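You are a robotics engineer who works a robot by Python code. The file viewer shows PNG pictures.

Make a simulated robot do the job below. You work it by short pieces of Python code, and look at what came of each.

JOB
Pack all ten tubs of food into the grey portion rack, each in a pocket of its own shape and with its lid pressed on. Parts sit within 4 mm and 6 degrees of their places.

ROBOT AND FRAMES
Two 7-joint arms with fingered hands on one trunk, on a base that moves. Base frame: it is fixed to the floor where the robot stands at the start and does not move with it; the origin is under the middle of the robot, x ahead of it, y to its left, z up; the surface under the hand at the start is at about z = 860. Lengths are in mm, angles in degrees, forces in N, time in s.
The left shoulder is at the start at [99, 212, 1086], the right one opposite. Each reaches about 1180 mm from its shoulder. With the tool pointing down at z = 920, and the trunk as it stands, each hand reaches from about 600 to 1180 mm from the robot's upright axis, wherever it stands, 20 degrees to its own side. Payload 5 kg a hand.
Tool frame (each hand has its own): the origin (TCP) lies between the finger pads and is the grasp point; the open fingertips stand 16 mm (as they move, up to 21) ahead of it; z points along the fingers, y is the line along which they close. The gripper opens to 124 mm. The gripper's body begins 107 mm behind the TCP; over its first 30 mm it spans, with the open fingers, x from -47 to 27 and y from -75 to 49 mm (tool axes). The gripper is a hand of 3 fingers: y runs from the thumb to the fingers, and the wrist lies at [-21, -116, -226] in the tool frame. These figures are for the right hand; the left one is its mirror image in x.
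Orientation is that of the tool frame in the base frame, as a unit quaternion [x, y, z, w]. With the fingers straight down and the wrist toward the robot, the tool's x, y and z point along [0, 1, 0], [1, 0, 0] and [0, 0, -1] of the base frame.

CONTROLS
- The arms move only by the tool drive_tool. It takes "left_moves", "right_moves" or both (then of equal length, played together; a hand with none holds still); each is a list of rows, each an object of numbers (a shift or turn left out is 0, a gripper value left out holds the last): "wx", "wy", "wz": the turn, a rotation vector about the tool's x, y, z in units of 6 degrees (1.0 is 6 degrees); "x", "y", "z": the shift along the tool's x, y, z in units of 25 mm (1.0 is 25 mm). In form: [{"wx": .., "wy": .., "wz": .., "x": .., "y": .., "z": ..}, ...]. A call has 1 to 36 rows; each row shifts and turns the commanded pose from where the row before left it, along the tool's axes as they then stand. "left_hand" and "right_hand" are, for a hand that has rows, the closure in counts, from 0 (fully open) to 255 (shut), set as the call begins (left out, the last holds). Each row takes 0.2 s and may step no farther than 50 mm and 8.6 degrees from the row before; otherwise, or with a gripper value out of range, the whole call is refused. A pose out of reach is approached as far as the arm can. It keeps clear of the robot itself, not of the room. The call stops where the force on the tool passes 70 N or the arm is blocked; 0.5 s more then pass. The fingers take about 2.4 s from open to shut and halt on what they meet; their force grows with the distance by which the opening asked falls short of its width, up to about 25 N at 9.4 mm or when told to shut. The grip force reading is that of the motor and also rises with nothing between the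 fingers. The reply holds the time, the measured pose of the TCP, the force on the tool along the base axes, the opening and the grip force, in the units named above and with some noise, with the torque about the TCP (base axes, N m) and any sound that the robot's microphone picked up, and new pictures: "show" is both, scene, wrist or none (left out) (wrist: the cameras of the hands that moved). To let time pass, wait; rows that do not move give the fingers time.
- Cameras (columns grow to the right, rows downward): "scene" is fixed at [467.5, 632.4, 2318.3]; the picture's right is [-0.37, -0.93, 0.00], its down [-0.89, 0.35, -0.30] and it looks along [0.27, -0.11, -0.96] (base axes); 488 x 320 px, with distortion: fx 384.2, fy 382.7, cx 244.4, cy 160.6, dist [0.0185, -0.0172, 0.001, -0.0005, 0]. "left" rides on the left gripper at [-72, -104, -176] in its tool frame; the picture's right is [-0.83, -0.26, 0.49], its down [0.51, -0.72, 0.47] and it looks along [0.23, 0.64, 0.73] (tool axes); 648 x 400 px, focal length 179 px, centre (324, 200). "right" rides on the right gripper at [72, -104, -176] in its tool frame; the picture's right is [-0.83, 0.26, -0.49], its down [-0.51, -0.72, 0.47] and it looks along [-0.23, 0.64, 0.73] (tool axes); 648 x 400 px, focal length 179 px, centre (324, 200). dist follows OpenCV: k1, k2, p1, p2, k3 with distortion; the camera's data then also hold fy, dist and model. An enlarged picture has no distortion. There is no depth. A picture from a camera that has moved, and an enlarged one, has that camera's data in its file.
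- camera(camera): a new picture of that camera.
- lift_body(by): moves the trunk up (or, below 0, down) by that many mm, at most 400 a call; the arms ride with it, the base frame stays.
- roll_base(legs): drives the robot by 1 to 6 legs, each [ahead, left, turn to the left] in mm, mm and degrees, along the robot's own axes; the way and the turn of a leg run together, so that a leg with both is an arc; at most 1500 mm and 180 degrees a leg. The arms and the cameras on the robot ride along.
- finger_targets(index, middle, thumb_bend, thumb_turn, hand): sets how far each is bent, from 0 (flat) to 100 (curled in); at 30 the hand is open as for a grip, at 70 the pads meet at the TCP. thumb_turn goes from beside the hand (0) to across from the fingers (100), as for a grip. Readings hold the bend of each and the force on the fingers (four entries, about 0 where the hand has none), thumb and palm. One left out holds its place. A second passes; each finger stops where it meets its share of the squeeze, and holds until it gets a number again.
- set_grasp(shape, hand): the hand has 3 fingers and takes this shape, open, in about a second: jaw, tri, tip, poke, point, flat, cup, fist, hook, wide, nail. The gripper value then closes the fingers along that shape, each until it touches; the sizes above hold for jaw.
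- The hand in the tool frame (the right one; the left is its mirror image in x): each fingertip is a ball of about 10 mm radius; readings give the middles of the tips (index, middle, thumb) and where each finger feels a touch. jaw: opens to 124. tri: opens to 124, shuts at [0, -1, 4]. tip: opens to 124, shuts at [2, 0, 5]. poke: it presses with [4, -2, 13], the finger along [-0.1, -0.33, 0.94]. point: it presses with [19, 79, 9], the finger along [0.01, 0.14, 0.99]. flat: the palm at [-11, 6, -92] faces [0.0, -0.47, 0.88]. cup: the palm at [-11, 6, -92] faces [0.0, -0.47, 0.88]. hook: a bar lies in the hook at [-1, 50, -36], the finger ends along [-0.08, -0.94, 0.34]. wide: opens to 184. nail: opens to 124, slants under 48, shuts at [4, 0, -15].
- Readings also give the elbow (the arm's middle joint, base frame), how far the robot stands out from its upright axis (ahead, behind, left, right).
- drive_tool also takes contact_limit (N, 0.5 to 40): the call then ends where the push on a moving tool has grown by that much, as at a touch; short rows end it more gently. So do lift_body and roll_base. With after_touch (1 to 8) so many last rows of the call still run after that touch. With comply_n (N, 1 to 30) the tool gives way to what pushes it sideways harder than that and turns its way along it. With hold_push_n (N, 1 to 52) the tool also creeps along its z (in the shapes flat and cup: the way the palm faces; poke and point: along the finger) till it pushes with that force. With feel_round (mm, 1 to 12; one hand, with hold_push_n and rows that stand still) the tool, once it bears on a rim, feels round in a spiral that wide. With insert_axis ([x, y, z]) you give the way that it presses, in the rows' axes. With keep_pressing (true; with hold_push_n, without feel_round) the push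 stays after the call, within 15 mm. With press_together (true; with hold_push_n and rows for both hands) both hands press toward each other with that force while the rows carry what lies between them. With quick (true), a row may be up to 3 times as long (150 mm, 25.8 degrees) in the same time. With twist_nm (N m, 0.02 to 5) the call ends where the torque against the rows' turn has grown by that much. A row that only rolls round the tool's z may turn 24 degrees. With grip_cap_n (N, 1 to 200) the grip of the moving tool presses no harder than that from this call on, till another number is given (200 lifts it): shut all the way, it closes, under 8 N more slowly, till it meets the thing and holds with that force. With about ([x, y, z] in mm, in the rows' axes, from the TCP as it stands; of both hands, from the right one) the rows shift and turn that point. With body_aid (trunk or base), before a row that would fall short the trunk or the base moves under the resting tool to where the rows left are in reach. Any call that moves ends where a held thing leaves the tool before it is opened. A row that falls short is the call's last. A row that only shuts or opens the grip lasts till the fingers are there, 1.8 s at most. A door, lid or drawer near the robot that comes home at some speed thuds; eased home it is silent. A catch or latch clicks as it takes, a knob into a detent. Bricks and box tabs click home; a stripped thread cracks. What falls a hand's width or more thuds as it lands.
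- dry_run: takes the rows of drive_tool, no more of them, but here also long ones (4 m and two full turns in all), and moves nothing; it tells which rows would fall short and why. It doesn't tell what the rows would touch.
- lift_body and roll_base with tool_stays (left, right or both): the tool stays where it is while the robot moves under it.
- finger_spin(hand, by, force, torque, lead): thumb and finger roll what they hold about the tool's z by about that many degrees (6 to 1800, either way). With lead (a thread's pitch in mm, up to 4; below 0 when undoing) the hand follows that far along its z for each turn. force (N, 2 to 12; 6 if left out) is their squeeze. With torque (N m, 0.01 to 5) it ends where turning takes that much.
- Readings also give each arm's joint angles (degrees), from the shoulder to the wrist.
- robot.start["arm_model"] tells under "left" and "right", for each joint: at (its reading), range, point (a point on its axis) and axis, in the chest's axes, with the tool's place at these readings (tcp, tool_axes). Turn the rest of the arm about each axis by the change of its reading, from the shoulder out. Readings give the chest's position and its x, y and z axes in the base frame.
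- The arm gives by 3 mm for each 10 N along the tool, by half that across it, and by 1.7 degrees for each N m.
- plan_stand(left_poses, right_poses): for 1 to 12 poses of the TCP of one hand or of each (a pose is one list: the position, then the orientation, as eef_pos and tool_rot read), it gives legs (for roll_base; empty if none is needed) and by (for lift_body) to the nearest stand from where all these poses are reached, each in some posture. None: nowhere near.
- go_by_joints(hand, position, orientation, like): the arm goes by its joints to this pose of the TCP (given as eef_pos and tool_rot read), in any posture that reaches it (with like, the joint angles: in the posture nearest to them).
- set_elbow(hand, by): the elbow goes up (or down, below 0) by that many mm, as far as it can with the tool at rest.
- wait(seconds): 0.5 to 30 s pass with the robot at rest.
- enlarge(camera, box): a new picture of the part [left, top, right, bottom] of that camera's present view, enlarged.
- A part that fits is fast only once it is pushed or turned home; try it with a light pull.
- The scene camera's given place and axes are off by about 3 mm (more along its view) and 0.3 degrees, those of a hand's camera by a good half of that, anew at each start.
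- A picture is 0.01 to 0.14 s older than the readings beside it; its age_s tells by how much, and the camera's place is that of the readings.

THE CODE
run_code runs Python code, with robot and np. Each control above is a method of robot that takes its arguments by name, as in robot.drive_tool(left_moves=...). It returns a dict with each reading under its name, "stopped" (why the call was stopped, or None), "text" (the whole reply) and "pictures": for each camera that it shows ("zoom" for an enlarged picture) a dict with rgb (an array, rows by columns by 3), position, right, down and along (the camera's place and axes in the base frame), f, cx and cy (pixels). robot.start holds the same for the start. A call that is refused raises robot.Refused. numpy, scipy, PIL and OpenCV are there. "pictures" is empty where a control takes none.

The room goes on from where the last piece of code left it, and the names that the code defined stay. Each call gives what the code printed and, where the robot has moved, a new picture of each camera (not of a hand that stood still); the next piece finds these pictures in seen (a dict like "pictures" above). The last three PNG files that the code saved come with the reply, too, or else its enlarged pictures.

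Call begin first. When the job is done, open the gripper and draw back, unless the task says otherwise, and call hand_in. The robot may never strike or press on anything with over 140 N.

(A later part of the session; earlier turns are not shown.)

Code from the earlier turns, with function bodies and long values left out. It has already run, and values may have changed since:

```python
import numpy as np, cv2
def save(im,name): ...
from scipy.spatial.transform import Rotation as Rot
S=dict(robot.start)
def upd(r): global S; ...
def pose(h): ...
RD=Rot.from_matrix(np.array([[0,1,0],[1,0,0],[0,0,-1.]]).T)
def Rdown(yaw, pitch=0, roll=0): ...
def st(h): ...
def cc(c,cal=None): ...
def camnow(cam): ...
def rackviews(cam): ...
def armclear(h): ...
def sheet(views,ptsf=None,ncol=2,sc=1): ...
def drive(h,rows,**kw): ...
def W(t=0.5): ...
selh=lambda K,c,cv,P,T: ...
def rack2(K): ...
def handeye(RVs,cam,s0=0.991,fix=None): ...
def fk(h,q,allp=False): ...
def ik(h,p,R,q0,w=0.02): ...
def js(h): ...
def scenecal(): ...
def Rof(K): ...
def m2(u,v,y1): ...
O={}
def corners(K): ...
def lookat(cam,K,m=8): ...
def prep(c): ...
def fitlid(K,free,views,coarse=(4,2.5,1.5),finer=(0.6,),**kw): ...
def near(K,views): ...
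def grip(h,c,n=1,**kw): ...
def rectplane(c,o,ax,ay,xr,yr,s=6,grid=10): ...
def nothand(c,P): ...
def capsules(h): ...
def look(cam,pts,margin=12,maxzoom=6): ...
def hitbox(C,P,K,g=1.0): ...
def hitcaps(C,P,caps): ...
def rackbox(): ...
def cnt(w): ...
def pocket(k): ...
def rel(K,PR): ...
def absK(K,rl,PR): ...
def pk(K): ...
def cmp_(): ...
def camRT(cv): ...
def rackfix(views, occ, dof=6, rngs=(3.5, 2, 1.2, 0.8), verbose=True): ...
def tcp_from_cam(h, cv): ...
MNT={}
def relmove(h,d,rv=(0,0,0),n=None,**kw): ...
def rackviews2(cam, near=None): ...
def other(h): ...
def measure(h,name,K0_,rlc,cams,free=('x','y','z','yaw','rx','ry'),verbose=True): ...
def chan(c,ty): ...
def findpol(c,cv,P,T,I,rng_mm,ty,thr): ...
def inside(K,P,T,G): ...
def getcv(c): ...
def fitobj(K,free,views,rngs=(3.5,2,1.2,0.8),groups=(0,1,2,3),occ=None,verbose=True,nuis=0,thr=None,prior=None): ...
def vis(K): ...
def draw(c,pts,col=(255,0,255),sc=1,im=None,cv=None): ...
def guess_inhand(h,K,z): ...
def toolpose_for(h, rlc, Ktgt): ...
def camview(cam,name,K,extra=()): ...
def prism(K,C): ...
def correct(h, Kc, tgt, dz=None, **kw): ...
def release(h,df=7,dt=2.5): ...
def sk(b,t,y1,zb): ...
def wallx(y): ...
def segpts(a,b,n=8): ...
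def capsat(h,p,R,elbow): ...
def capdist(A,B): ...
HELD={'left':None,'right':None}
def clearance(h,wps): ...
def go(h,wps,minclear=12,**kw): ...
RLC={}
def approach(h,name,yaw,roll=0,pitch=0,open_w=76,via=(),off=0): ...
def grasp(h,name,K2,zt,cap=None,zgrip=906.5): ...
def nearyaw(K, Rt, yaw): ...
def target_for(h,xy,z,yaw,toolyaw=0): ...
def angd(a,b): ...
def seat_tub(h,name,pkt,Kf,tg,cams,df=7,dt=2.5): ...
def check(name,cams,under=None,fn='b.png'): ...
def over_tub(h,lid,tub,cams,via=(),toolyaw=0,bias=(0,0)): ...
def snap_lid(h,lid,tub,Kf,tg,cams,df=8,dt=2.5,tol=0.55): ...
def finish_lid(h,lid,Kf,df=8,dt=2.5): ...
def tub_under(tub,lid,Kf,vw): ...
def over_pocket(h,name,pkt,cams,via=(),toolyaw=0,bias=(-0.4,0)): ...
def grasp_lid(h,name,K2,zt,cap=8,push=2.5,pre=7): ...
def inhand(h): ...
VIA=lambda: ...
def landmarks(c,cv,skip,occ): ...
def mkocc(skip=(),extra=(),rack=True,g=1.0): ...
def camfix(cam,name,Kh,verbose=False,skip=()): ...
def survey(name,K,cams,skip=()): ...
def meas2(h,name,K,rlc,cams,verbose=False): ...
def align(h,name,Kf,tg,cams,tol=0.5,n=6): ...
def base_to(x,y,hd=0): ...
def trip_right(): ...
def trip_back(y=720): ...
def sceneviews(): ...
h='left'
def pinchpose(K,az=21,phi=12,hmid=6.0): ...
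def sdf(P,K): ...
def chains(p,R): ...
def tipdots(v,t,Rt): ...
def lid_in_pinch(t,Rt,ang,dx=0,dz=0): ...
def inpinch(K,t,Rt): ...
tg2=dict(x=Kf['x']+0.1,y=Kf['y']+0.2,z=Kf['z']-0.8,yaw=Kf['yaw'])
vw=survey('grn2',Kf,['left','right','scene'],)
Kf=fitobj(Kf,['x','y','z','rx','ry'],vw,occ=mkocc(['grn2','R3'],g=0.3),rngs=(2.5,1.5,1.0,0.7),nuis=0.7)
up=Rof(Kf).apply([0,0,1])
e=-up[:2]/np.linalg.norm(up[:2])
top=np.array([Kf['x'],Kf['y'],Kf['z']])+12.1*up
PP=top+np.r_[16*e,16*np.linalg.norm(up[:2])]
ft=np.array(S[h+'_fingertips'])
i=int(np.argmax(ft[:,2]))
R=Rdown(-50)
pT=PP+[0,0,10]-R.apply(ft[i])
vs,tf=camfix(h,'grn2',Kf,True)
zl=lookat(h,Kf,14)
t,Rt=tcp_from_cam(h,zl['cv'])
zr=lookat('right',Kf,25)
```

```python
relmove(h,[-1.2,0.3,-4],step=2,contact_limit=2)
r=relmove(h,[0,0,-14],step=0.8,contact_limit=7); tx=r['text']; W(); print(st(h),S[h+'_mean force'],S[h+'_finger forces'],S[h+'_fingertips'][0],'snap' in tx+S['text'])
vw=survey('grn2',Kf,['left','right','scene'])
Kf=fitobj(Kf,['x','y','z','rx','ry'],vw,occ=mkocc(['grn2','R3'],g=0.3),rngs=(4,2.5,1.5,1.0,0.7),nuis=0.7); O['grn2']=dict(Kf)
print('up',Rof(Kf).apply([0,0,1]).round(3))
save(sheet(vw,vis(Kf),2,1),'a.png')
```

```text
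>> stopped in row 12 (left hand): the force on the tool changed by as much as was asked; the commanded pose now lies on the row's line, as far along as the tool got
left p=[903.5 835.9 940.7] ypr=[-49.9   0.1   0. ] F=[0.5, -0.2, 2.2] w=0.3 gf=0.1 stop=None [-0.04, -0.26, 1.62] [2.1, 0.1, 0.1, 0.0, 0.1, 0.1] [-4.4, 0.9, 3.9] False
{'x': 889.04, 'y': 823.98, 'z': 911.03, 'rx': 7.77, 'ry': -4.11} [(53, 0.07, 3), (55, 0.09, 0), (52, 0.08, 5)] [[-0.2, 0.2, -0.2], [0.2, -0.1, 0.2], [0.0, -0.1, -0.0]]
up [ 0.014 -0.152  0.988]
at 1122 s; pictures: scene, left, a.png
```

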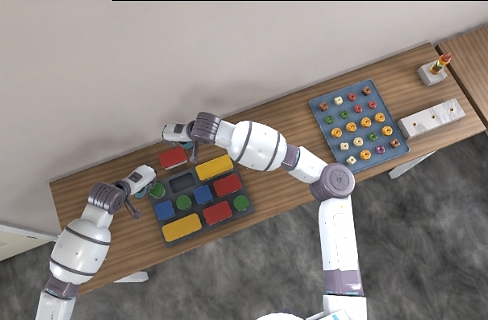

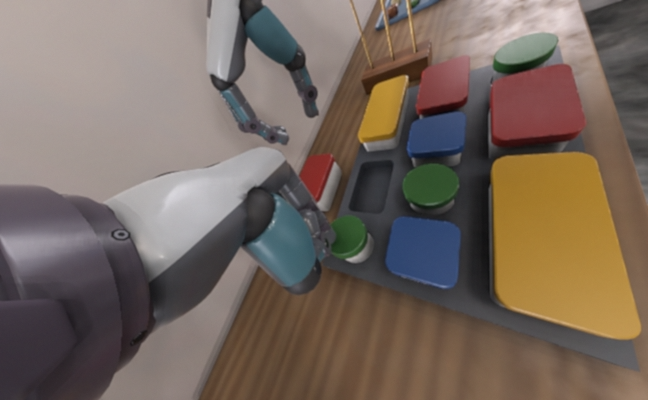

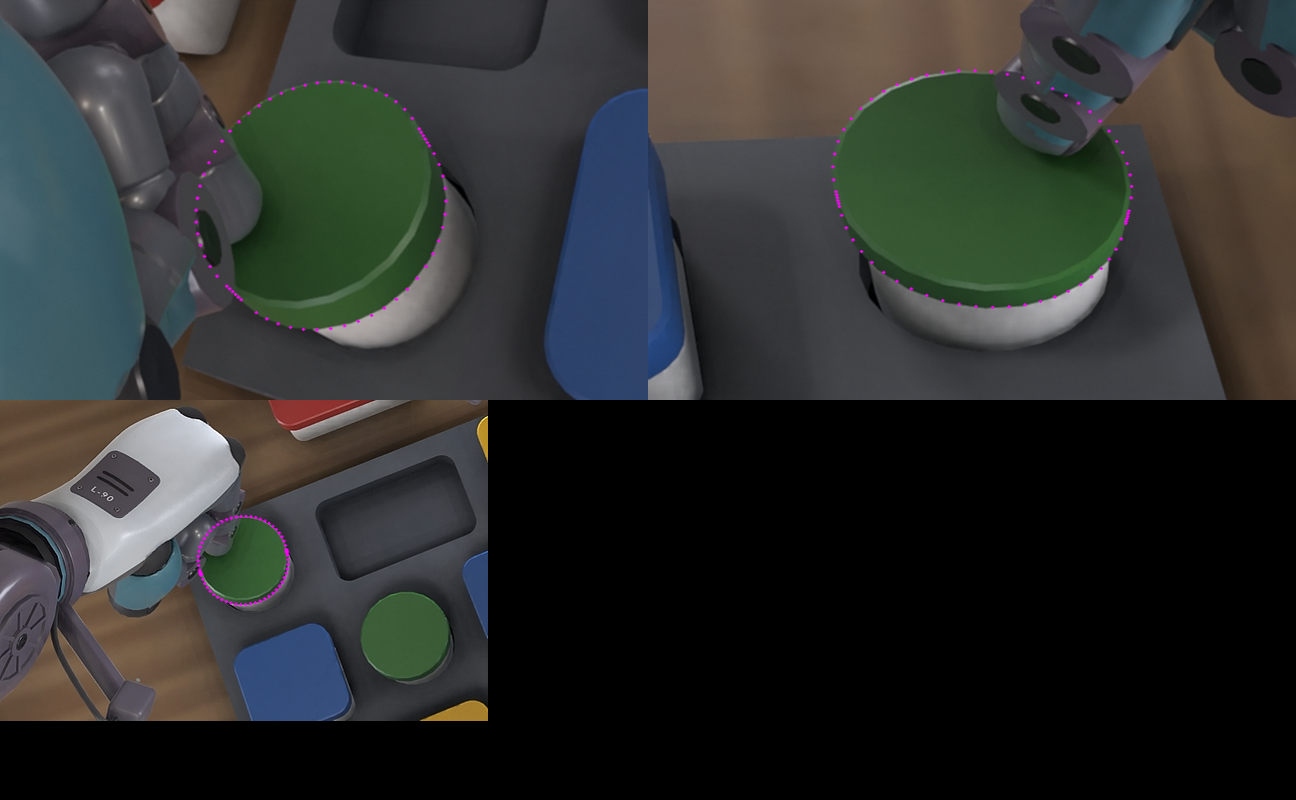

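```python
relmove(h,[0,0,30],step=6); W()
vw=survey('grn2',Kf,['left','right','scene'])
Kf=fitobj(Kf,['x','y','z','rx','ry'],vw,occ=mkocc(['grn2','R3'],g=0.3),rngs=(4,2.5,1.5,1.0,0.7),nuis=0.7); O['grn2']=dict(Kf)
print('up',Rof(Kf).apply([0,0,1]).round(3))
save(sheet(vw,vis(Kf),2,1),'a.png')
rng_=np.random.default_rng(0); cand=[]; tgt=np.array([889,823,915.])
Rm=Rot.from_matrix(MNT[h][1].T); q0=np.array(S[h+'_joint angles'])
for k in range(6000):
    R=Rdown(rng_.uniform(-110,30),rng_.uniform(-60,20),rng_.uniform(-10,70)); az=np.radians(rng_.uniform(60,100)); el=np.radians(rng_.uniform(3,18)); D=rng_.uniform(130,260)
    cp=tgt+D*np.array([np.cos(az)*np.cos(el),np.sin(az)*np.cos(el),np.sin(el)]); p=cp-R.apply(MNT[h][0])
    l=(R*Rm).inv().apply(tgt-cp)
    if l[2]<30: continue
    u,v=324+179*l[0]/l[2],200+179*l[1]/l[2]
    if not(385<u<590 and 50<v<350): continue
    C=capsat(h,p,R,p+[-400,400,200])[:-1]
    if min(min(a[2],b[2])-r for a,b,r in C)<935 and min(min(a[1],b[1])-r for a,b,r in C)<880: continue
    if min(min(a[2],b[2])-r for a,b,r in C)<895 or max(max(a[0],b[0])+r for a,b,r in C)>1070: continue
    q,e_=ik(h,p,R,q0)
    cand.append((round(float(np.degrees(el)),1),round(D),round(np.degrees(az)),round(u),round(v),np.round(e_,1) if np.ndim(e_)==0 else np.round(e_,1).tolist(),p,R,q))
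print(len(cand))
for c in sorted(cand,key=lambda c:abs(c[8]-q0).max())[:14]: print(c[:6],c[6].round(0),(c[7]*RD.inv()).as_euler('ZYX',degrees=True).round(0),c[8].round(0))
```

```text
{'x': 888.96, 'y': 823.97, 'z': 910.88, 'rx': 7.56, 'ry': -4.0} [(59, 0.07, 0), (67, 0.06, 0), (59, 0.06, 4)] [[-0.2, 0.2, -0.2], [0.1, -0.2, 0.2], [0.1, -0.0, -0.0]]
up [ 0.013 -0.148  0.989]
116
(13.2, 249, 97, 545, 164, np.float64(0.0)) [1049.  964.  936.] [-42. -50.  -7.] [ 86.  50. -36.  75. 130. -40. -62.]
(16.3, 258, 99, 442, 162, np.float64(0.0)) [1008.  939.  912.] [-57. -39.  -4.] [ 97.  53. -52.  74. 133. -51. -63.]
(7.5, 215, 99, 511, 172, np.float64(0.0)) [1040.  920.  941.] [-50. -59.  -1.] [ 80.  43. -25.  77. 130. -43. -70.]
(13.2, 180, 100, 502, 172, np.float64(0.0)) [1040.  877.  957.] [-66. -55.  15.] [ 83.  43. -30.  80. 127. -41. -73.]
(14.0, 191, 98, 489, 82, np.float64(0.0)) [1057.  914.  946.] [-72. -40.  33.] [ 92.  52. -46.  84. 118. -32. -74.]
(8.1, 228, 98, 508, 129, np.float64(0.0)) [1046.  942.  940.] [-61. -53.  14.] [ 82.  47. -29.  78. 127. -41. -74.]
(8.3, 216, 99, 485, 171, np.float64(0.0)) [1032.  908.  945.] [-62. -57.   7.] [ 82.  43. -27.  77. 131. -47. -74.]
(9.9, 231, 97, 457, 166, np.float64(0.0)) [1025.  908.  931.] [-67. -51.   7.] [ 88.  46. -36.  73. 135. -53. -76.]
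(7.4, 256, 90, 439, 180, np.float64(0.0)) [1020.  905.  920.] [-69. -52.  -4.] [ 94.  42. -40.  60. 141. -69. -77.]
(10.3, 254, 91, 466, 166, np.float64(0.0)) [1035.  921.  935.] [-68. -51.   4.] [ 92.  44. -38.  65. 137. -60. -77.]
(17.9, 216, 97, 565, 131, np.float64(0.0)) [1055.  925.  996.] [-74. -52.  32.] [ 85.  46. -28.  81. 123. -39. -78.]
(17.9, 176, 97, 428, 212, np.float64(0.0)) [995. 815. 952.] [-87. -50.  15.] [ 92.  42. -40.  75. 135. -59. -79.]
(15.8, 228, 91, 473, 176, np.float64(0.0)) [1035.  885.  960.] [-79. -50.  14.] [ 94.  43. -38.  68. 135. -59. -80.]
(7.5, 242, 100, 452, 72, np.float64(0.0)) [1043.  965.  930.] [-73. -39.  33.] [ 88.  54. -41.  82. 123. -37. -81.]
at 1124 s; pictures: scene, left, a.png
```

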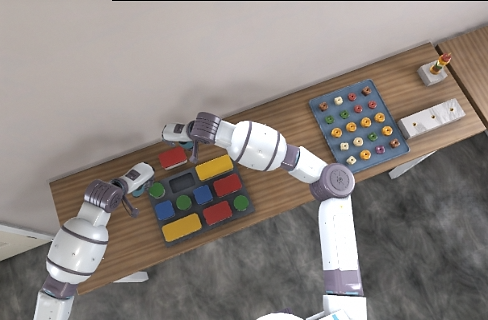

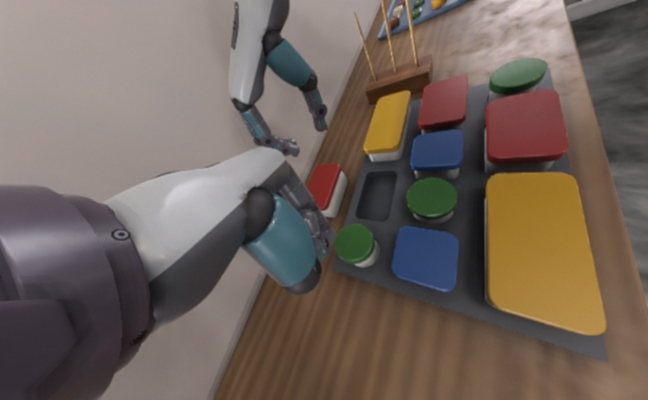

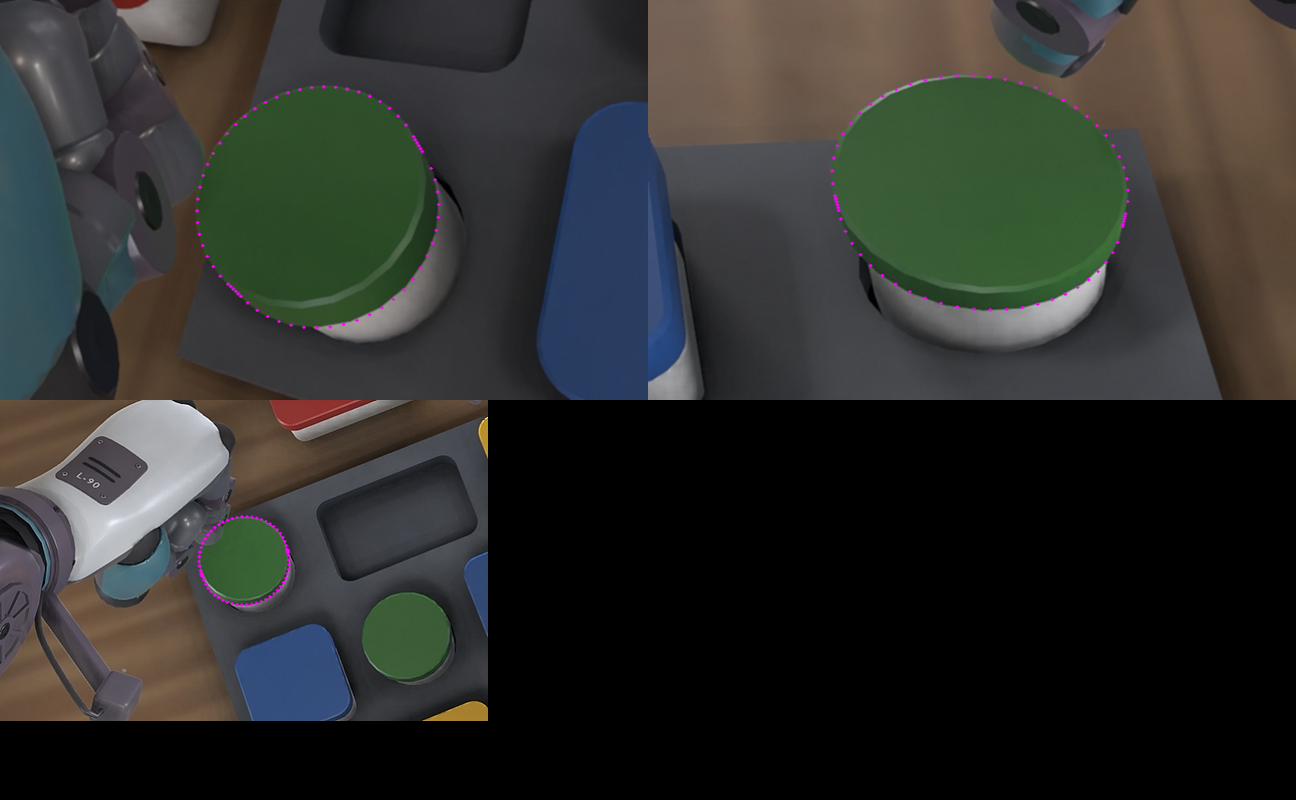

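```python
R=Rdown(-55,-50,-2); p=np.array([1012,935,935.])
print('cam',p+R.apply(MNT[h][0]),'wrist',p+R.apply([21,-116,-226]))
go(h,[([930,900,1000],Rdown(-52,-15)),(p+[0,0,30],R),(p,R)],step=15,rstep=4,contact_limit=8); W(); js(h)
vs,tf=camfix(h,'grn2',Kf,True); zl=lookat(h,dict(O['R3'],z=880),8); tf(zl)
zb=look(h,[[889+a,823,z_] for a in(-130,40) for z_ in(880,930)],4); tf(zb)
save(sheet([zl],None,1,2),'a.png')
save(sheet([zl],lambda c:np.vstack([vis(Kf)(c),vis(O['R3'])(c)]),1,2),'b.png')
save(sheet([zb],None,1,2),'c.png')
```

```text
cam [ 837.7668493  1058.44876064  970.15731608] wrist [ 888.73552221 1151.06221727  990.64159221]
  clear {'skew': 398, 'wall': 57, 'other': 107, 'elbowz': 947}
left p=[1011.3  933.1  933.7] ypr=[-52.6 -50.   -3.5] F=[-0.4, -0.2, 0.7] w=0.3 gf=0.1 stop=None [90.4, 53.9, -45.2, 78.5, 142.1, -42.6, -70.5] [456.8, 1226.8, 932.2]
  camfix left [-0.41  2.12 -0.71  0.03  0.05 -0.16] 467 0.122
at 1133 s; pictures: scene, left, a.png, b.png, c.png
```

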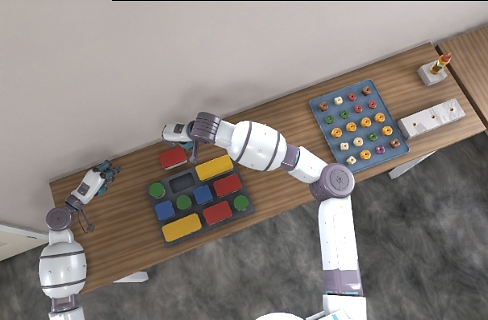

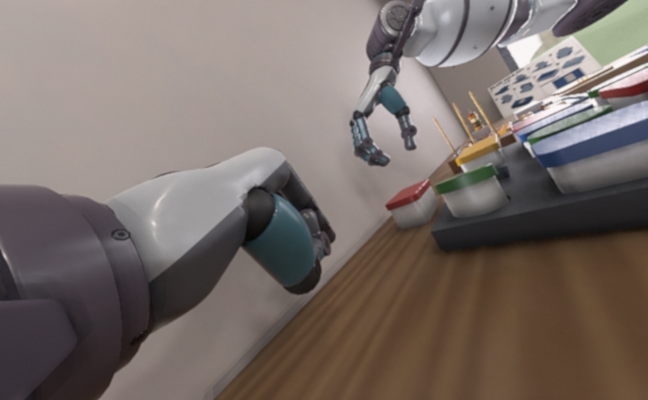

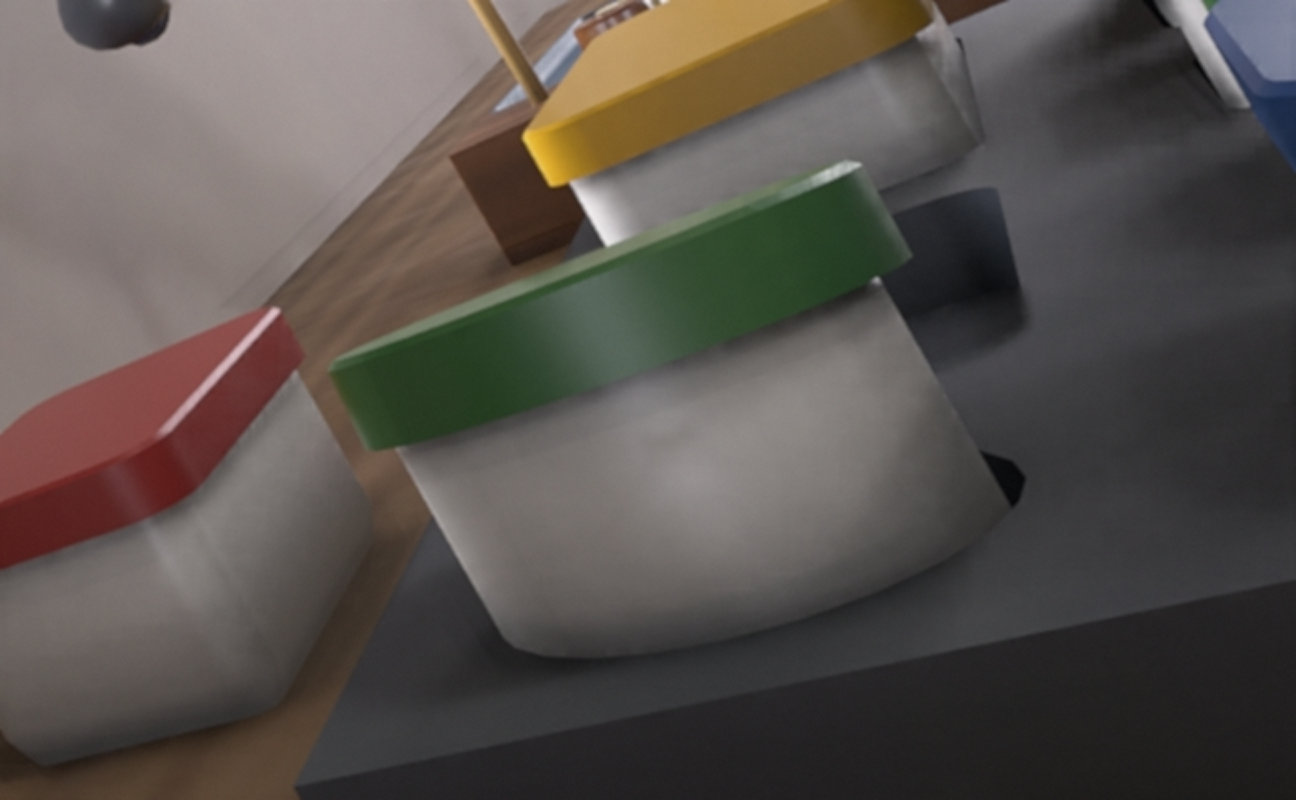

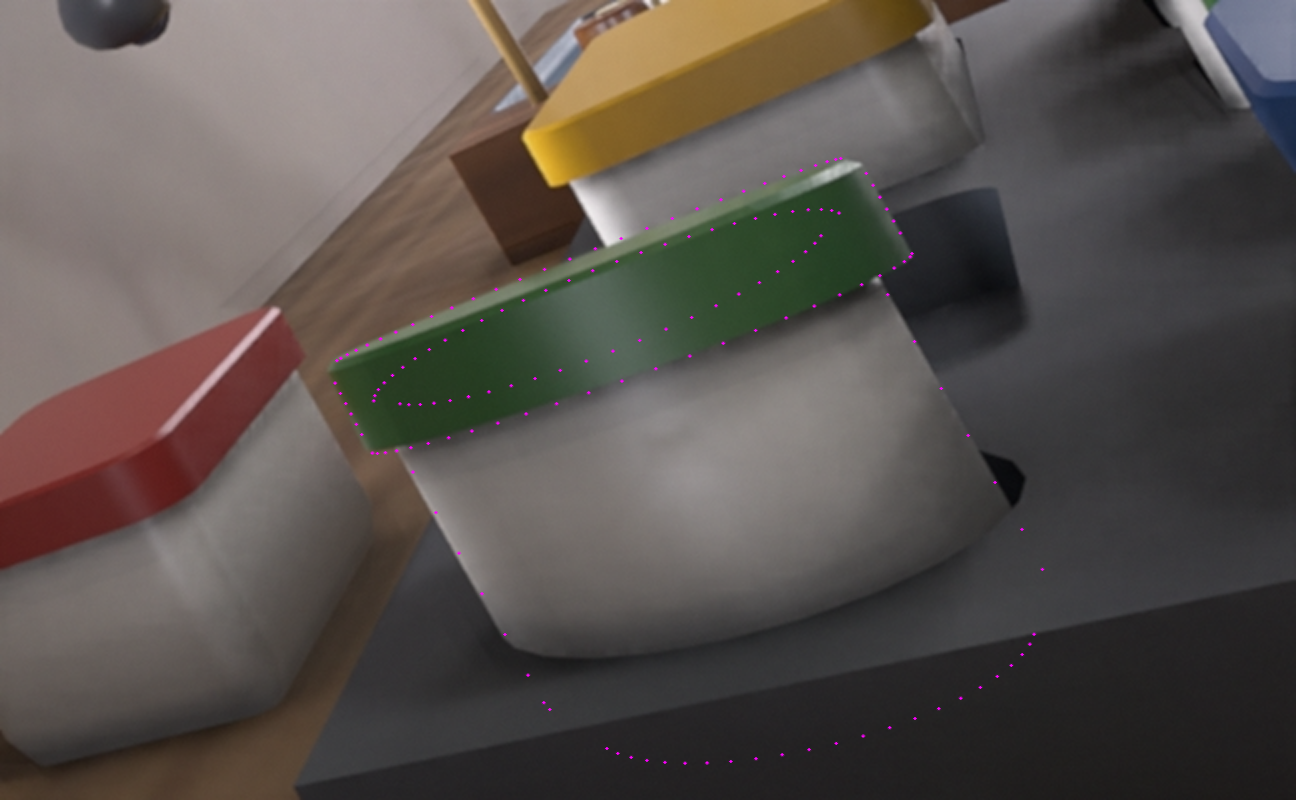

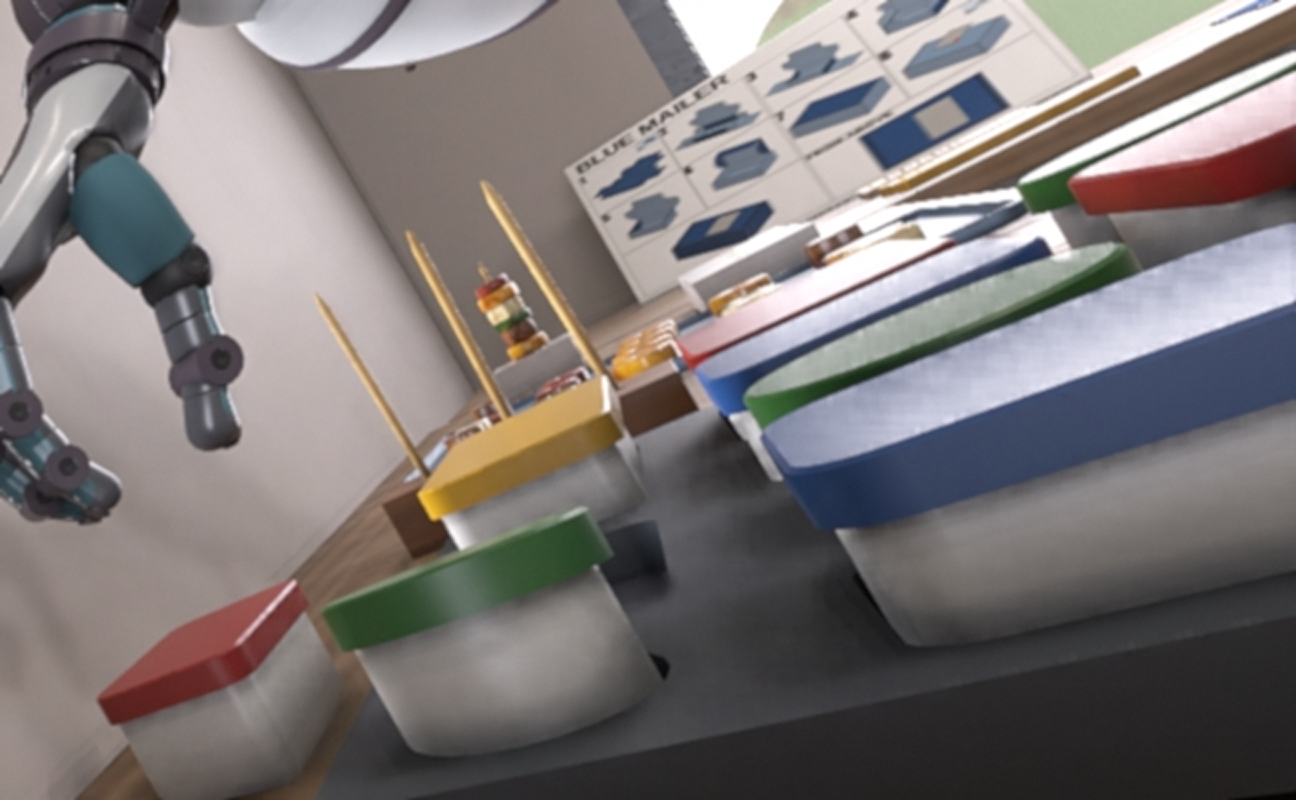

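```python
up=Rof(Kf).apply([0,0,1]); top=np.array([Kf['x'],Kf['y'],Kf['z']])+12.1*up
def ptop(K,az,r):
    up=Rof(K).apply([0,0,1]); top=np.array([K['x'],K['y'],K['z']])+12.1*up; d=r*np.array([np.cos(np.radians(az)),np.sin(np.radians(az))])
    return top+np.r_[d,-d@up[:2]/up[2]]
PP=ptop(Kf,64,17); R=Rdown(-50,-22); ft=np.array(S[h+'_fingertips'])
pT=PP+[0,0,10]-R.apply(ft[0]); print(PP,pT)
go(h,[([1000,930,985],None),([920,870,990],R),(pT+[0,0,30],R),(pT+[0,0,10],R)],step=18,rstep=4,contact_limit=8); W(); js(h)
vs,tf=camfix(h,'grn2',Kf,True); zl=lookat(h,Kf,14); tf(zl); t,Rt=tcp_from_cam(h,zl['cv']); tip=t+Rt.apply(ft[0]); print('tip',tip)
relmove(h,[PP[0]-tip[0],PP[1]-tip[1],-4],step=2,contact_limit=2)
r=relmove(h,[0,0,-20],step=0.8,contact_limit=14); tx=r['text']; W(); print(st(h),S[h+'_mean force'],S[h+'_finger forces'],S[h+'_fingertips'][0],'snap' in tx+S['text'])
vw=survey('grn2',Kf,['left','right','scene'])
Kf=fitobj(Kf,['x','y','z','rx','ry'],vw,occ=mkocc(['grn2','R3'],g=0.3),rngs=(5,3.5,2.5,1.5,1.0,0.7),nuis=0.7); O['grn2']=dict(Kf)
print('up',Rof(Kf).apply([0,0,1]).round(3))
save(sheet(vw,vis(Kf),2,1),'a.png')
```

```text
[896.56923087 837.46179046 925.03682613] [898.4643517  842.04845825 938.31569723]
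  clear {'skew': 384, 'wall': 63, 'other': 124, 'elbowz': 943}
left p=[899.9 842.5 948.5] ypr=[-50.1 -21.8   0.3] F=[-0.7, 0.4, 0.2] w=0.3 gf=0.1 stop=None [114.7, 63.1, -72.1, 106.2, 97.3, -40.6, -12.1] [443.9, 1265.7, 1050.5]
  camfix left [ 1.01  0.07  1.68  0.07  0.15 -0.1 ] 1009 0.099
tip [896.81857705 838.0764631  945.87579916]
  >> stopped in row 22 (left hand): the force on the tool changed by as much as was asked; the commanded pose now lies on the row's line, as far along as the tool got
left p=[898.6 841.6 938.2] ypr=[-50.1 -22.2   0.5] F=[0.2, 0.3, 5.8] w=0.3 gf=0.0 stop=None [0.28, -0.77, 4.09] [4.2, 0.1, 0.0, 0.1, 0.1, 0.1] [-4.1, 1.4, 3.9] False
{'x': 888.72, 'y': 824.64, 'z': 911.14, 'rx': 7.52, 'ry': -4.02} [(54, 0.04, 4), (57, 0.08, 0), (54, 0.06, 4)] [[-0.2, 0.0, -0.2], [0.2, -0.1, 0.2], [0.1, 0.1, -0.0]]
up [ 0.013 -0.148  0.989]
at 1149 s; pictures: scene, left, a.png
```

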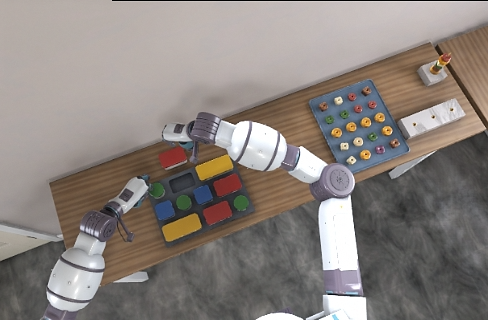

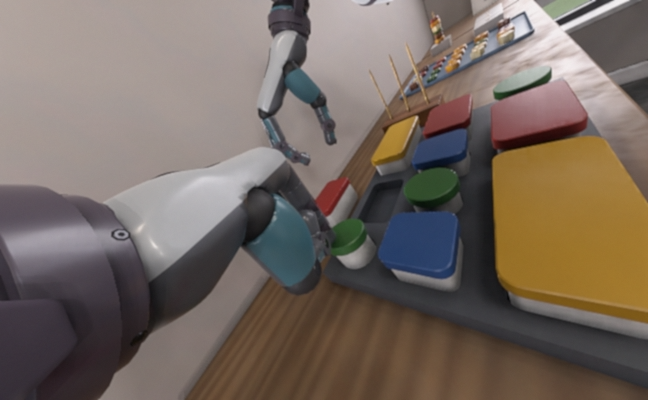

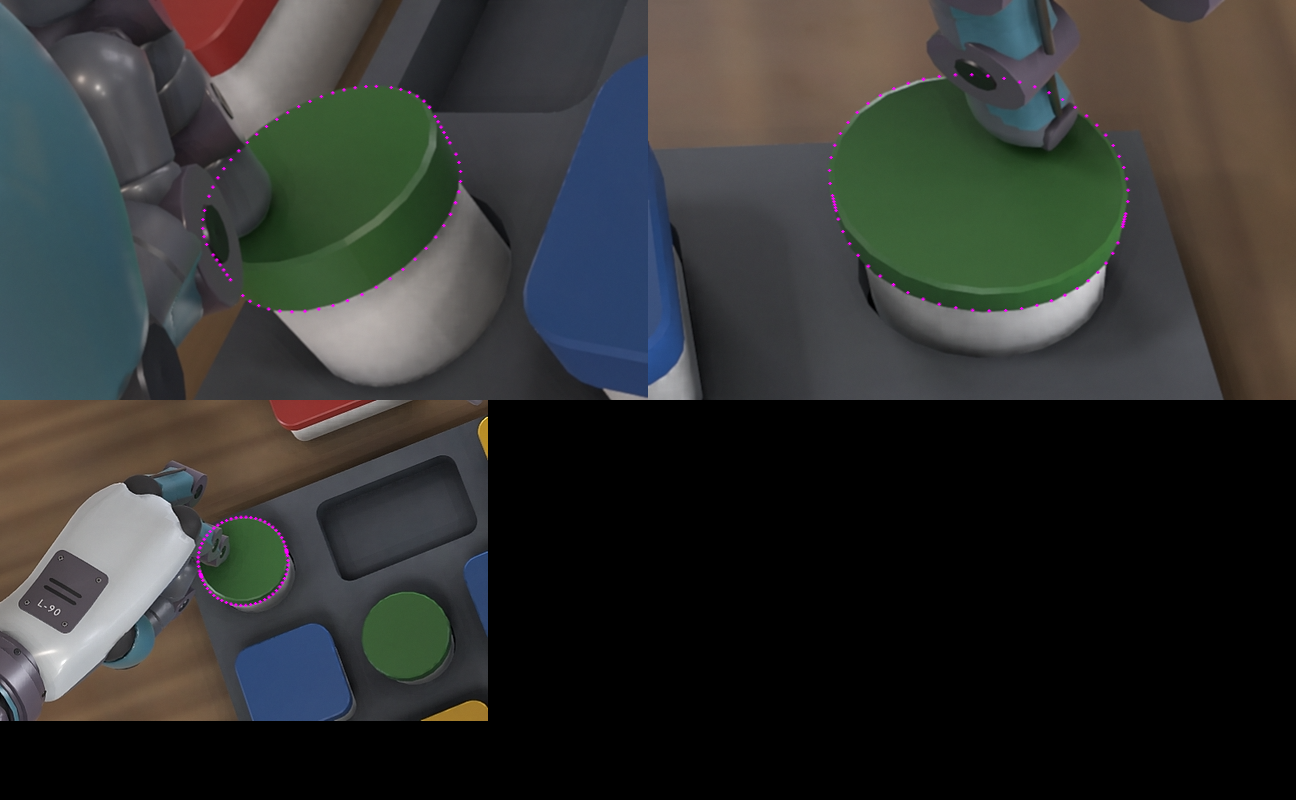

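```python
relmove(h,[0,0,12],step=4); relmove(h,[0,0,50],step=15)
upd(robot.set_grasp(shape='tri',hand=h)); grip(h,cnt(64),grip_cap_n=7); W(); print(S[h+'_shape'],S[h+'_grip_width'],S[h+'_fingertips'],S[h+'_bend'])
def lidgrip_pose(K,yaw,hmid=6.0,yc=2.0):
    up=Rof(K).apply([0,0,1]); c=np.array([K['x'],K['y'],K['z']])+hmid*up
    ax=np.cross([0,0,1],up); n=np.linalg.norm(ax); R=Rot.from_rotvec(ax/n*np.arcsin(n))*Rdown(yaw)
    ft=np.array(S[h+'_fingertips']); m=np.array([(ft[0,0]+ft[1,0]+2*ft[2,0])/4,yc,(ft[0,2]+ft[1,2]+2*ft[2,2])/4])
    return c-R.apply(m),R,c
pG,RG,cG=lidgrip_pose(Kf,-50); zt=RG.apply([0,0,1]); print(pG,(RG*RD.inv()).as_euler('ZYX',degrees=True))
go(h,[(pG-zt*60,RG),(pG-zt*32,RG)],step=15,rstep=5); W(); js(h)
vw=survey('grn2',Kf,['left','right','scene'])
Kf=fitobj(Kf,['x','y','z','rx','ry'],vw,occ=mkocc(['grn2','R3'],g=0.3),rngs=(2.5,1.5,1.0,0.7),nuis=0.7); O['grn2']=dict(Kf)
t,Rt=tcp_from_cam(h,vw[0]['cv']); print('up',Rof(Kf).apply([0,0,1]).round(3),inpinch(Kf,t,Rt))
save(sheet(vw,vis(Kf),2,1),'a.png')
```

```text
tri 63.6 [[-11.7, 41.4, 5.3], [12.3, 42.4, 5.1], [-0.9, -43.3, 4.1]] [49.0, 49.0, 50.0, 100.0]
[887.80336644 824.77008416 921.93775507] [-49.70049119   6.96158529   4.92099862]
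  clear {'skew': 316, 'wall': 138, 'other': 57, 'elbowz': 1080}
left p=[886.3 819.8 954.4] ypr=[-49.7   6.9   4.9] F=[0.6, 0.1, 0.0] w=63.7 gf=0.0 stop=None [128.1, 50.2, -79.3, 100.5, 88.9, -71.7, -0.7] [531.7, 1198.3, 1103.9]
{'x': 888.69, 'y': 824.85, 'z': 910.65, 'rx': 7.47, 'ry': -4.44} [(42, 0.06, 0), (43, 0.07, 1), (34, 0.09, 3)] [[-0.2, 0.1, -0.1], [0.2, -0.1, 0.1], [0.0, -0.0, -0.0]]
up [ 0.006 -0.151  0.989] ('centre', [-0.1, 2.5, 38.0], 'pivot', np.float64(0.6), 'skew', np.float64(-0.1))
at 1158 s; pictures: scene, left, a.png
```

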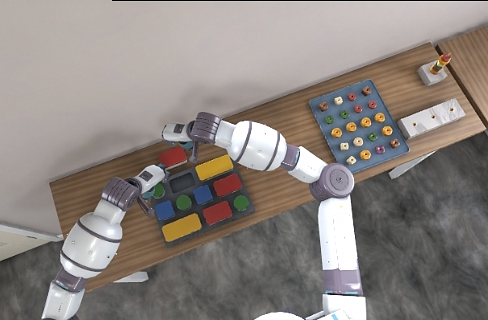

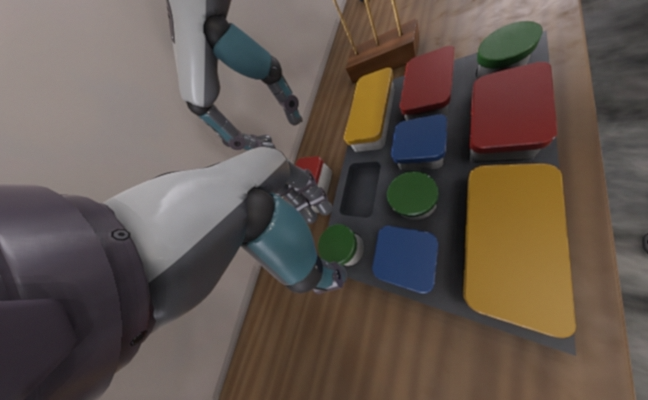

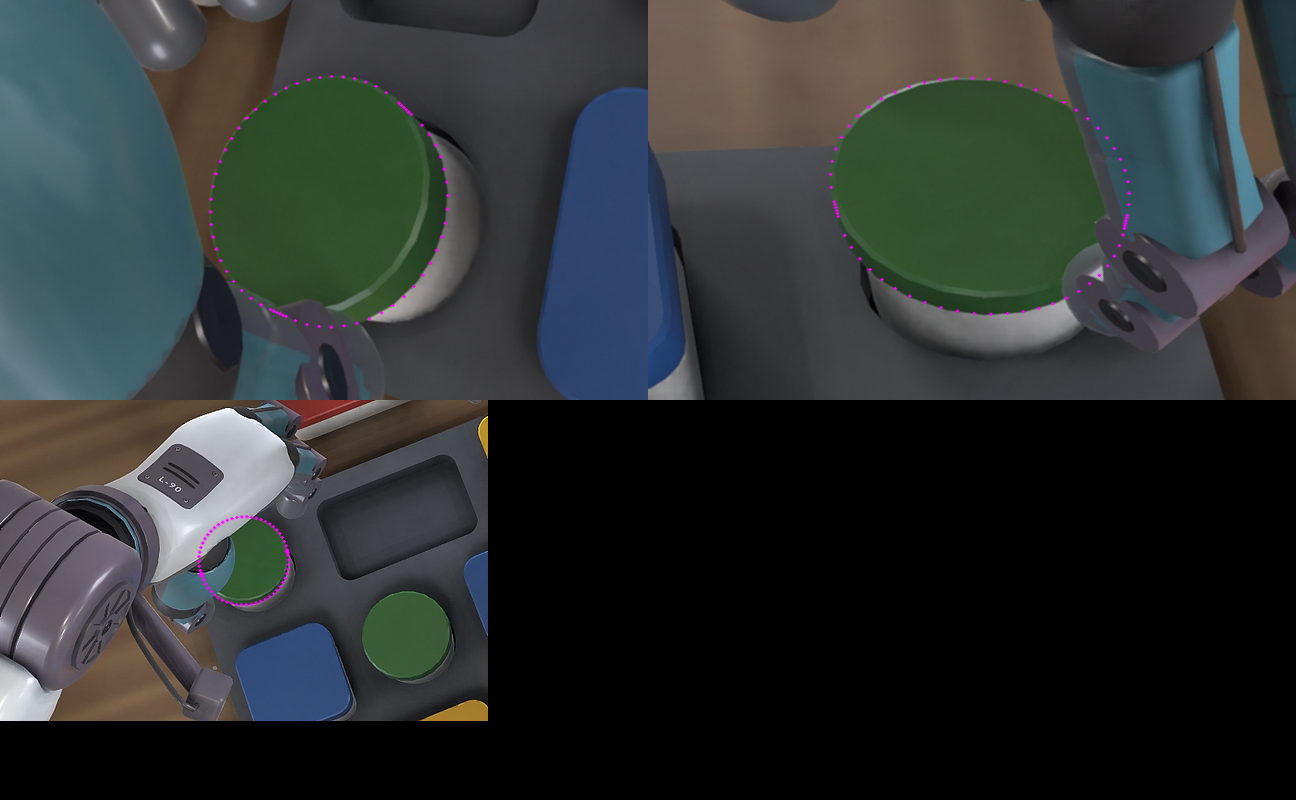

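```python
pG,RG,cG=lidgrip_pose(Kf,-50); d=pG-t
r=relmove(h,d,step=3,contact_limit=2.5); assert not r['stopped']
W(); f0=np.array(S[h+'_mean force']); print(st(h),f0)
grip(h,255,2,grip_cap_n=8); W(); print(st(h),S[h+'_fingertips'],S[h+'_finger forces'],S[h+'_mean force'])
def meas_lid(Kg,fn='a.png',rngs=(4,2.5,1.5,1.0,0.7)):
    vw=[]
    for cam in('left','right'):
        vs,tf=camfix(cam,'R3',Kg,False,skip=['grn2']); z=lookat(cam,dict(Kg,z=Kg['z']-6),12); tf(z); vw.append(z)
    vw.append(lookat('scene',Kg,15))
    K=fitobj(Kg,['x','y','z','rx','ry'],vw,occ=mkocc(['grn2','R3'],g=0.3),rngs=rngs,nuis=0.7)
    t,Rt=tcp_from_cam(h,vw[0]['cv']); print('   up',Rof(K).apply([0,0,1]).round(3),inpinch(K,t,Rt)); RLC[h]=rel(K,camRT(vw[0]['cv']))
    save(sheet(vw[:2],lambda c:np.vstack([vis(K)(c),vis(O['R3'])(c)]),2,1),fn); return K,vw
Kf,vw=meas_lid(Kf,'b.png'); HELD[h]=Kf
r=relmove(h,[0,0,4],step=1,contact_limit=4); W(1); print(st(h),S[h+'_fingertips'],S[h+'_finger forces'],S[h+'_mean force'])
Kf,vw=meas_lid(absK(Kf,RLC[h],camRT(cc(camnow(h)))))
```

```text
left p=[888.1 825.9 921.1] ypr=[-49.7   6.9   4.9] F=[-0.3, -1.0, 0.3] w=63.7 gf=0.1 stop=None [ 0.31  0.2  -0.13]
left p=[888.2 825.6 921.2] ypr=[-49.7   6.9   5. ] F=[0.4, -0.4, 0.1] w=45.9 gf=8.0 stop=None [[-12.8, 32.9, 4.7], [11.7, 32.0, 4.7], [0.2, -34.6, 3.4]] [4.1, 3.3, 0.0, 0.0, 6.6, 0.1] [0.2, -0.71, -0.08]
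{'x': 887.4, 'y': 825.63, 'z': 911.9, 'rx': 6.75, 'ry': -5.13} [(26, 0.06, 0), (26, 0.08, 0), (27, 0.04, 0)] [[-0.2, 0.0, -0.1], [0.1, 0.1, 0.1], [0.1, -0.1, 0.0]]
   up [-0.011 -0.147  0.989] ('centre', [-1.6, 0.3, 2.9], 'pivot', np.float64(1.2), 'skew', np.float64(-0.9))
left p=[888.6 825.9 923.9] ypr=[-49.7   6.9   4.9] F=[0.1, 0.5, -0.9] w=45.9 gf=8.0 stop=None [[-12.8, 32.9, 4.7], [11.7, 32.0, 4.7], [0.2, -34.6, 3.4]] [3.7, 3.1, 0.0, 0.0, 6.9, 0.0] [-0.09, -0.2, -0.87]
{'x': 887.37, 'y': 825.84, 'z': 915.63, 'rx': 6.94, 'ry': -4.29} [(25, 0.06, 0), (25, 0.08, 0), (27, 0.02, 0)] [[-0.2, 0.1, -0.1], [0.1, 0.1, 0.1], [0.1, -0.1, 0.0]]
   up [ 0.004 -0.142  0.99 ] ('centre', [-1.6, 0.1, 3.1], 'pivot', np.float64(0.3), 'skew', np.float64(-0.6))
at 1165 s; pictures: scene, left, b.png, a.png
```

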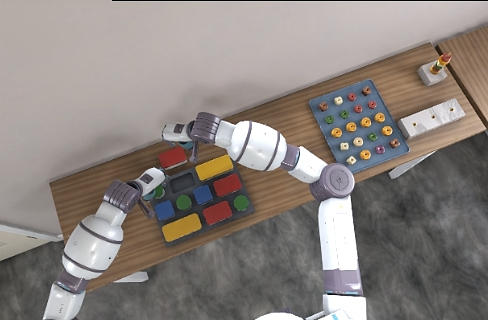

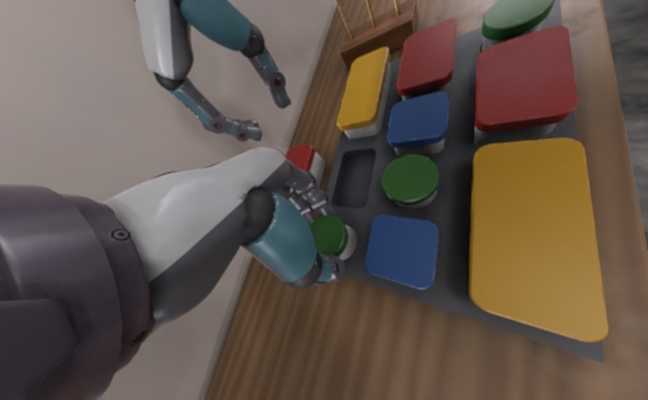

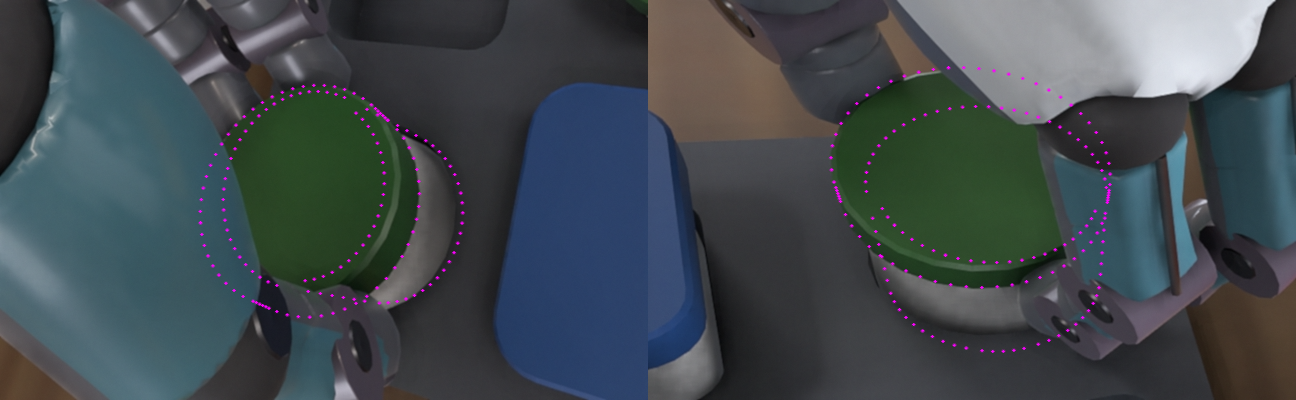

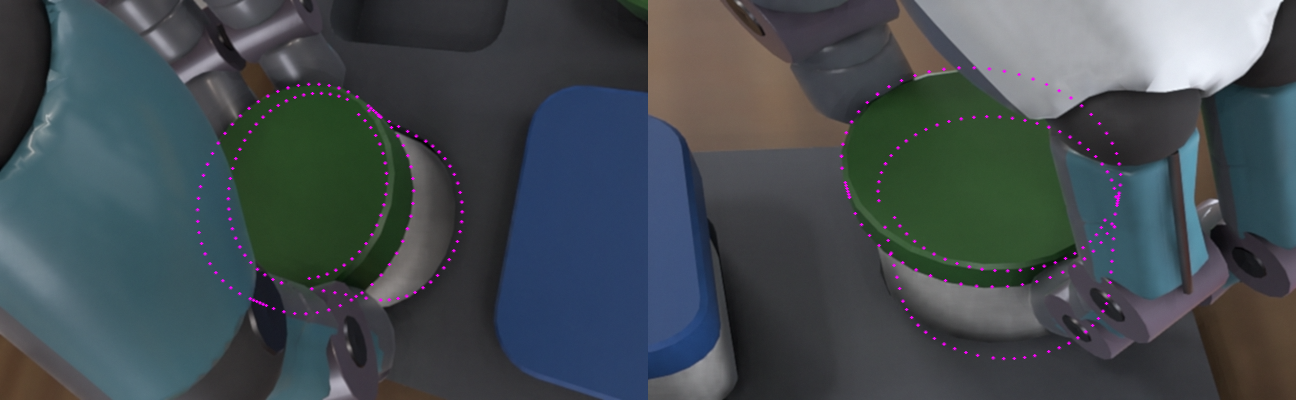

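```python
u=np.array([np.cos(np.radians(245)),np.sin(np.radians(245)),0]); tot=0
for i in range(5):
    r=relmove(h,u*1.6,step=0.6,contact_limit=3.5); W(0.8); tot+=1.6; F=np.array(S[h+'_mean force'])
    print(i,pose(h)[0],F,'lat',round(-F@u,2),S[h+'_finger forces'],S[h+'_grip_width'],r['stopped'] is not None)
    if r['stopped'] or -F@u>3 or (F[2]>-0.35 and i>0): break
Kf,vw=meas_lid(absK(Kf,RLC[h],camRT(cc(camnow(h)))))
```

```text
0 [886.5 824.2 925.3] [ 0.4   0.02 -1.07] lat 0.19 [3.7, 3.2, 0.0, 0.1, 6.9, 0.0] 45.9 False
1 [887.  824.3 924.4] [ 0.39 -0.17 -0.79] lat 0.01 [3.7, 3.2, 0.1, 0.1, 6.9, 0.1] 45.9 False
2 [884.9 822.5 923.9] [ 1.25  0.5  -0.32] lat 0.98 [3.4, 3.7, 0.1, 0.0, 6.7, 0.1] 45.9 False
{'x': 885.03, 'y': 822.31, 'z': 915.79, 'rx': 6.09, 'ry': -8.2} [(24, 0.05, 0), (25, 0.05, 0), (27, 0.07, 0)] [[-0.2, 0.1, -0.1], [0.0, 0.1, 0.1], [0.1, -0.1, 0.0]]
   up [-0.06  -0.166  0.984] ('centre', [-1.6, 0.2, 3.1], 'pivot', np.float64(4.0), 'skew', np.float64(-1.8))
at 1170 s; pictures: scene, left, a.png
```

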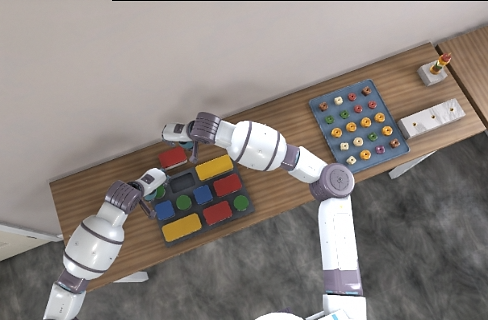

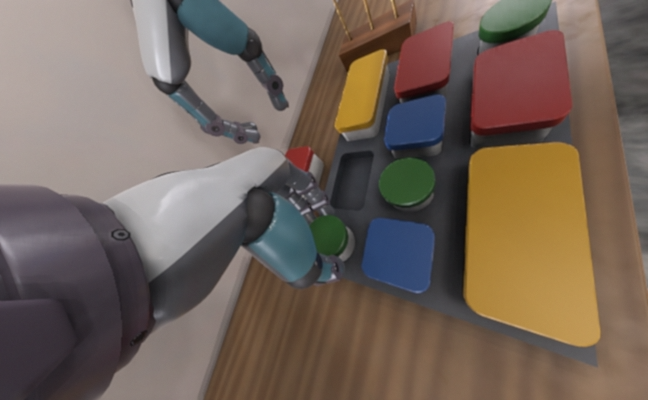

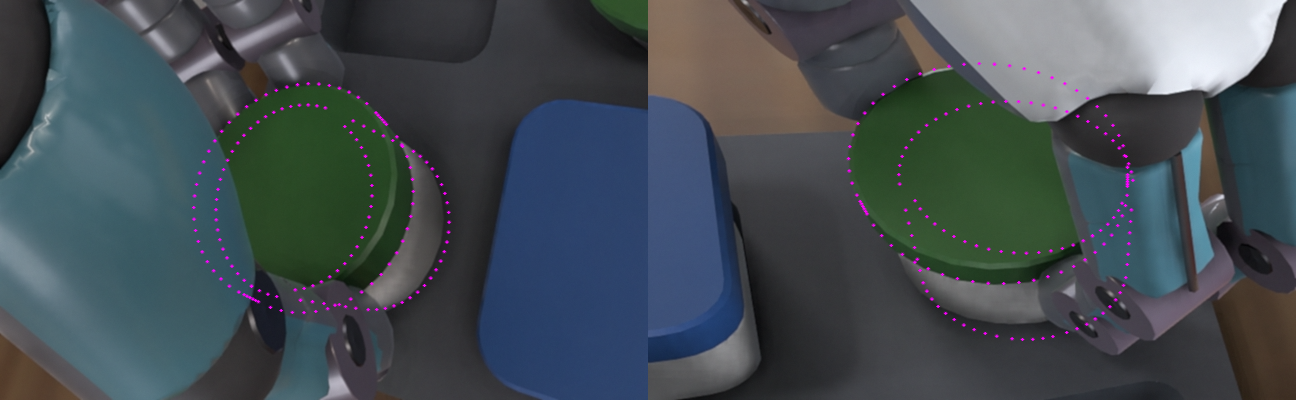

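```python
relmove(h,-u*3.2,step=0.8,contact_limit=3); W(2); print(st(h),S[h+'_mean force'],S[h+'_finger forces'])
Kf,vw=meas_lid(absK(Kf,RLC[h],camRT(cc(camnow(h)))))
```

```text
left p=[885.9 824.5 924.3] ypr=[-49.7   6.9   4.9] F=[-0.3, -0.5, -1.7] w=45.9 gf=8.3 stop=None [0.19, -0.24, -0.88] [3.7, 3.2, 0.1, 0.0, 6.8, 0.0]
{'x': 885.92, 'y': 824.29, 'z': 915.33, 'rx': 6.58, 'ry': -5.44} [(26, 0.07, 0), (25, 0.08, 0), (26, 0.05, 0)] [[-0.2, 0.1, -0.1], [0.1, 0.1, 0.1], [0.1, -0.2, 0.0]]
   up [-0.015 -0.148  0.989] ('centre', [-1.6, 0.1, 3.1], 'pivot', np.float64(1.4), 'skew', np.float64(-1.1))
at 1173 s; pictures: scene, a.png
```

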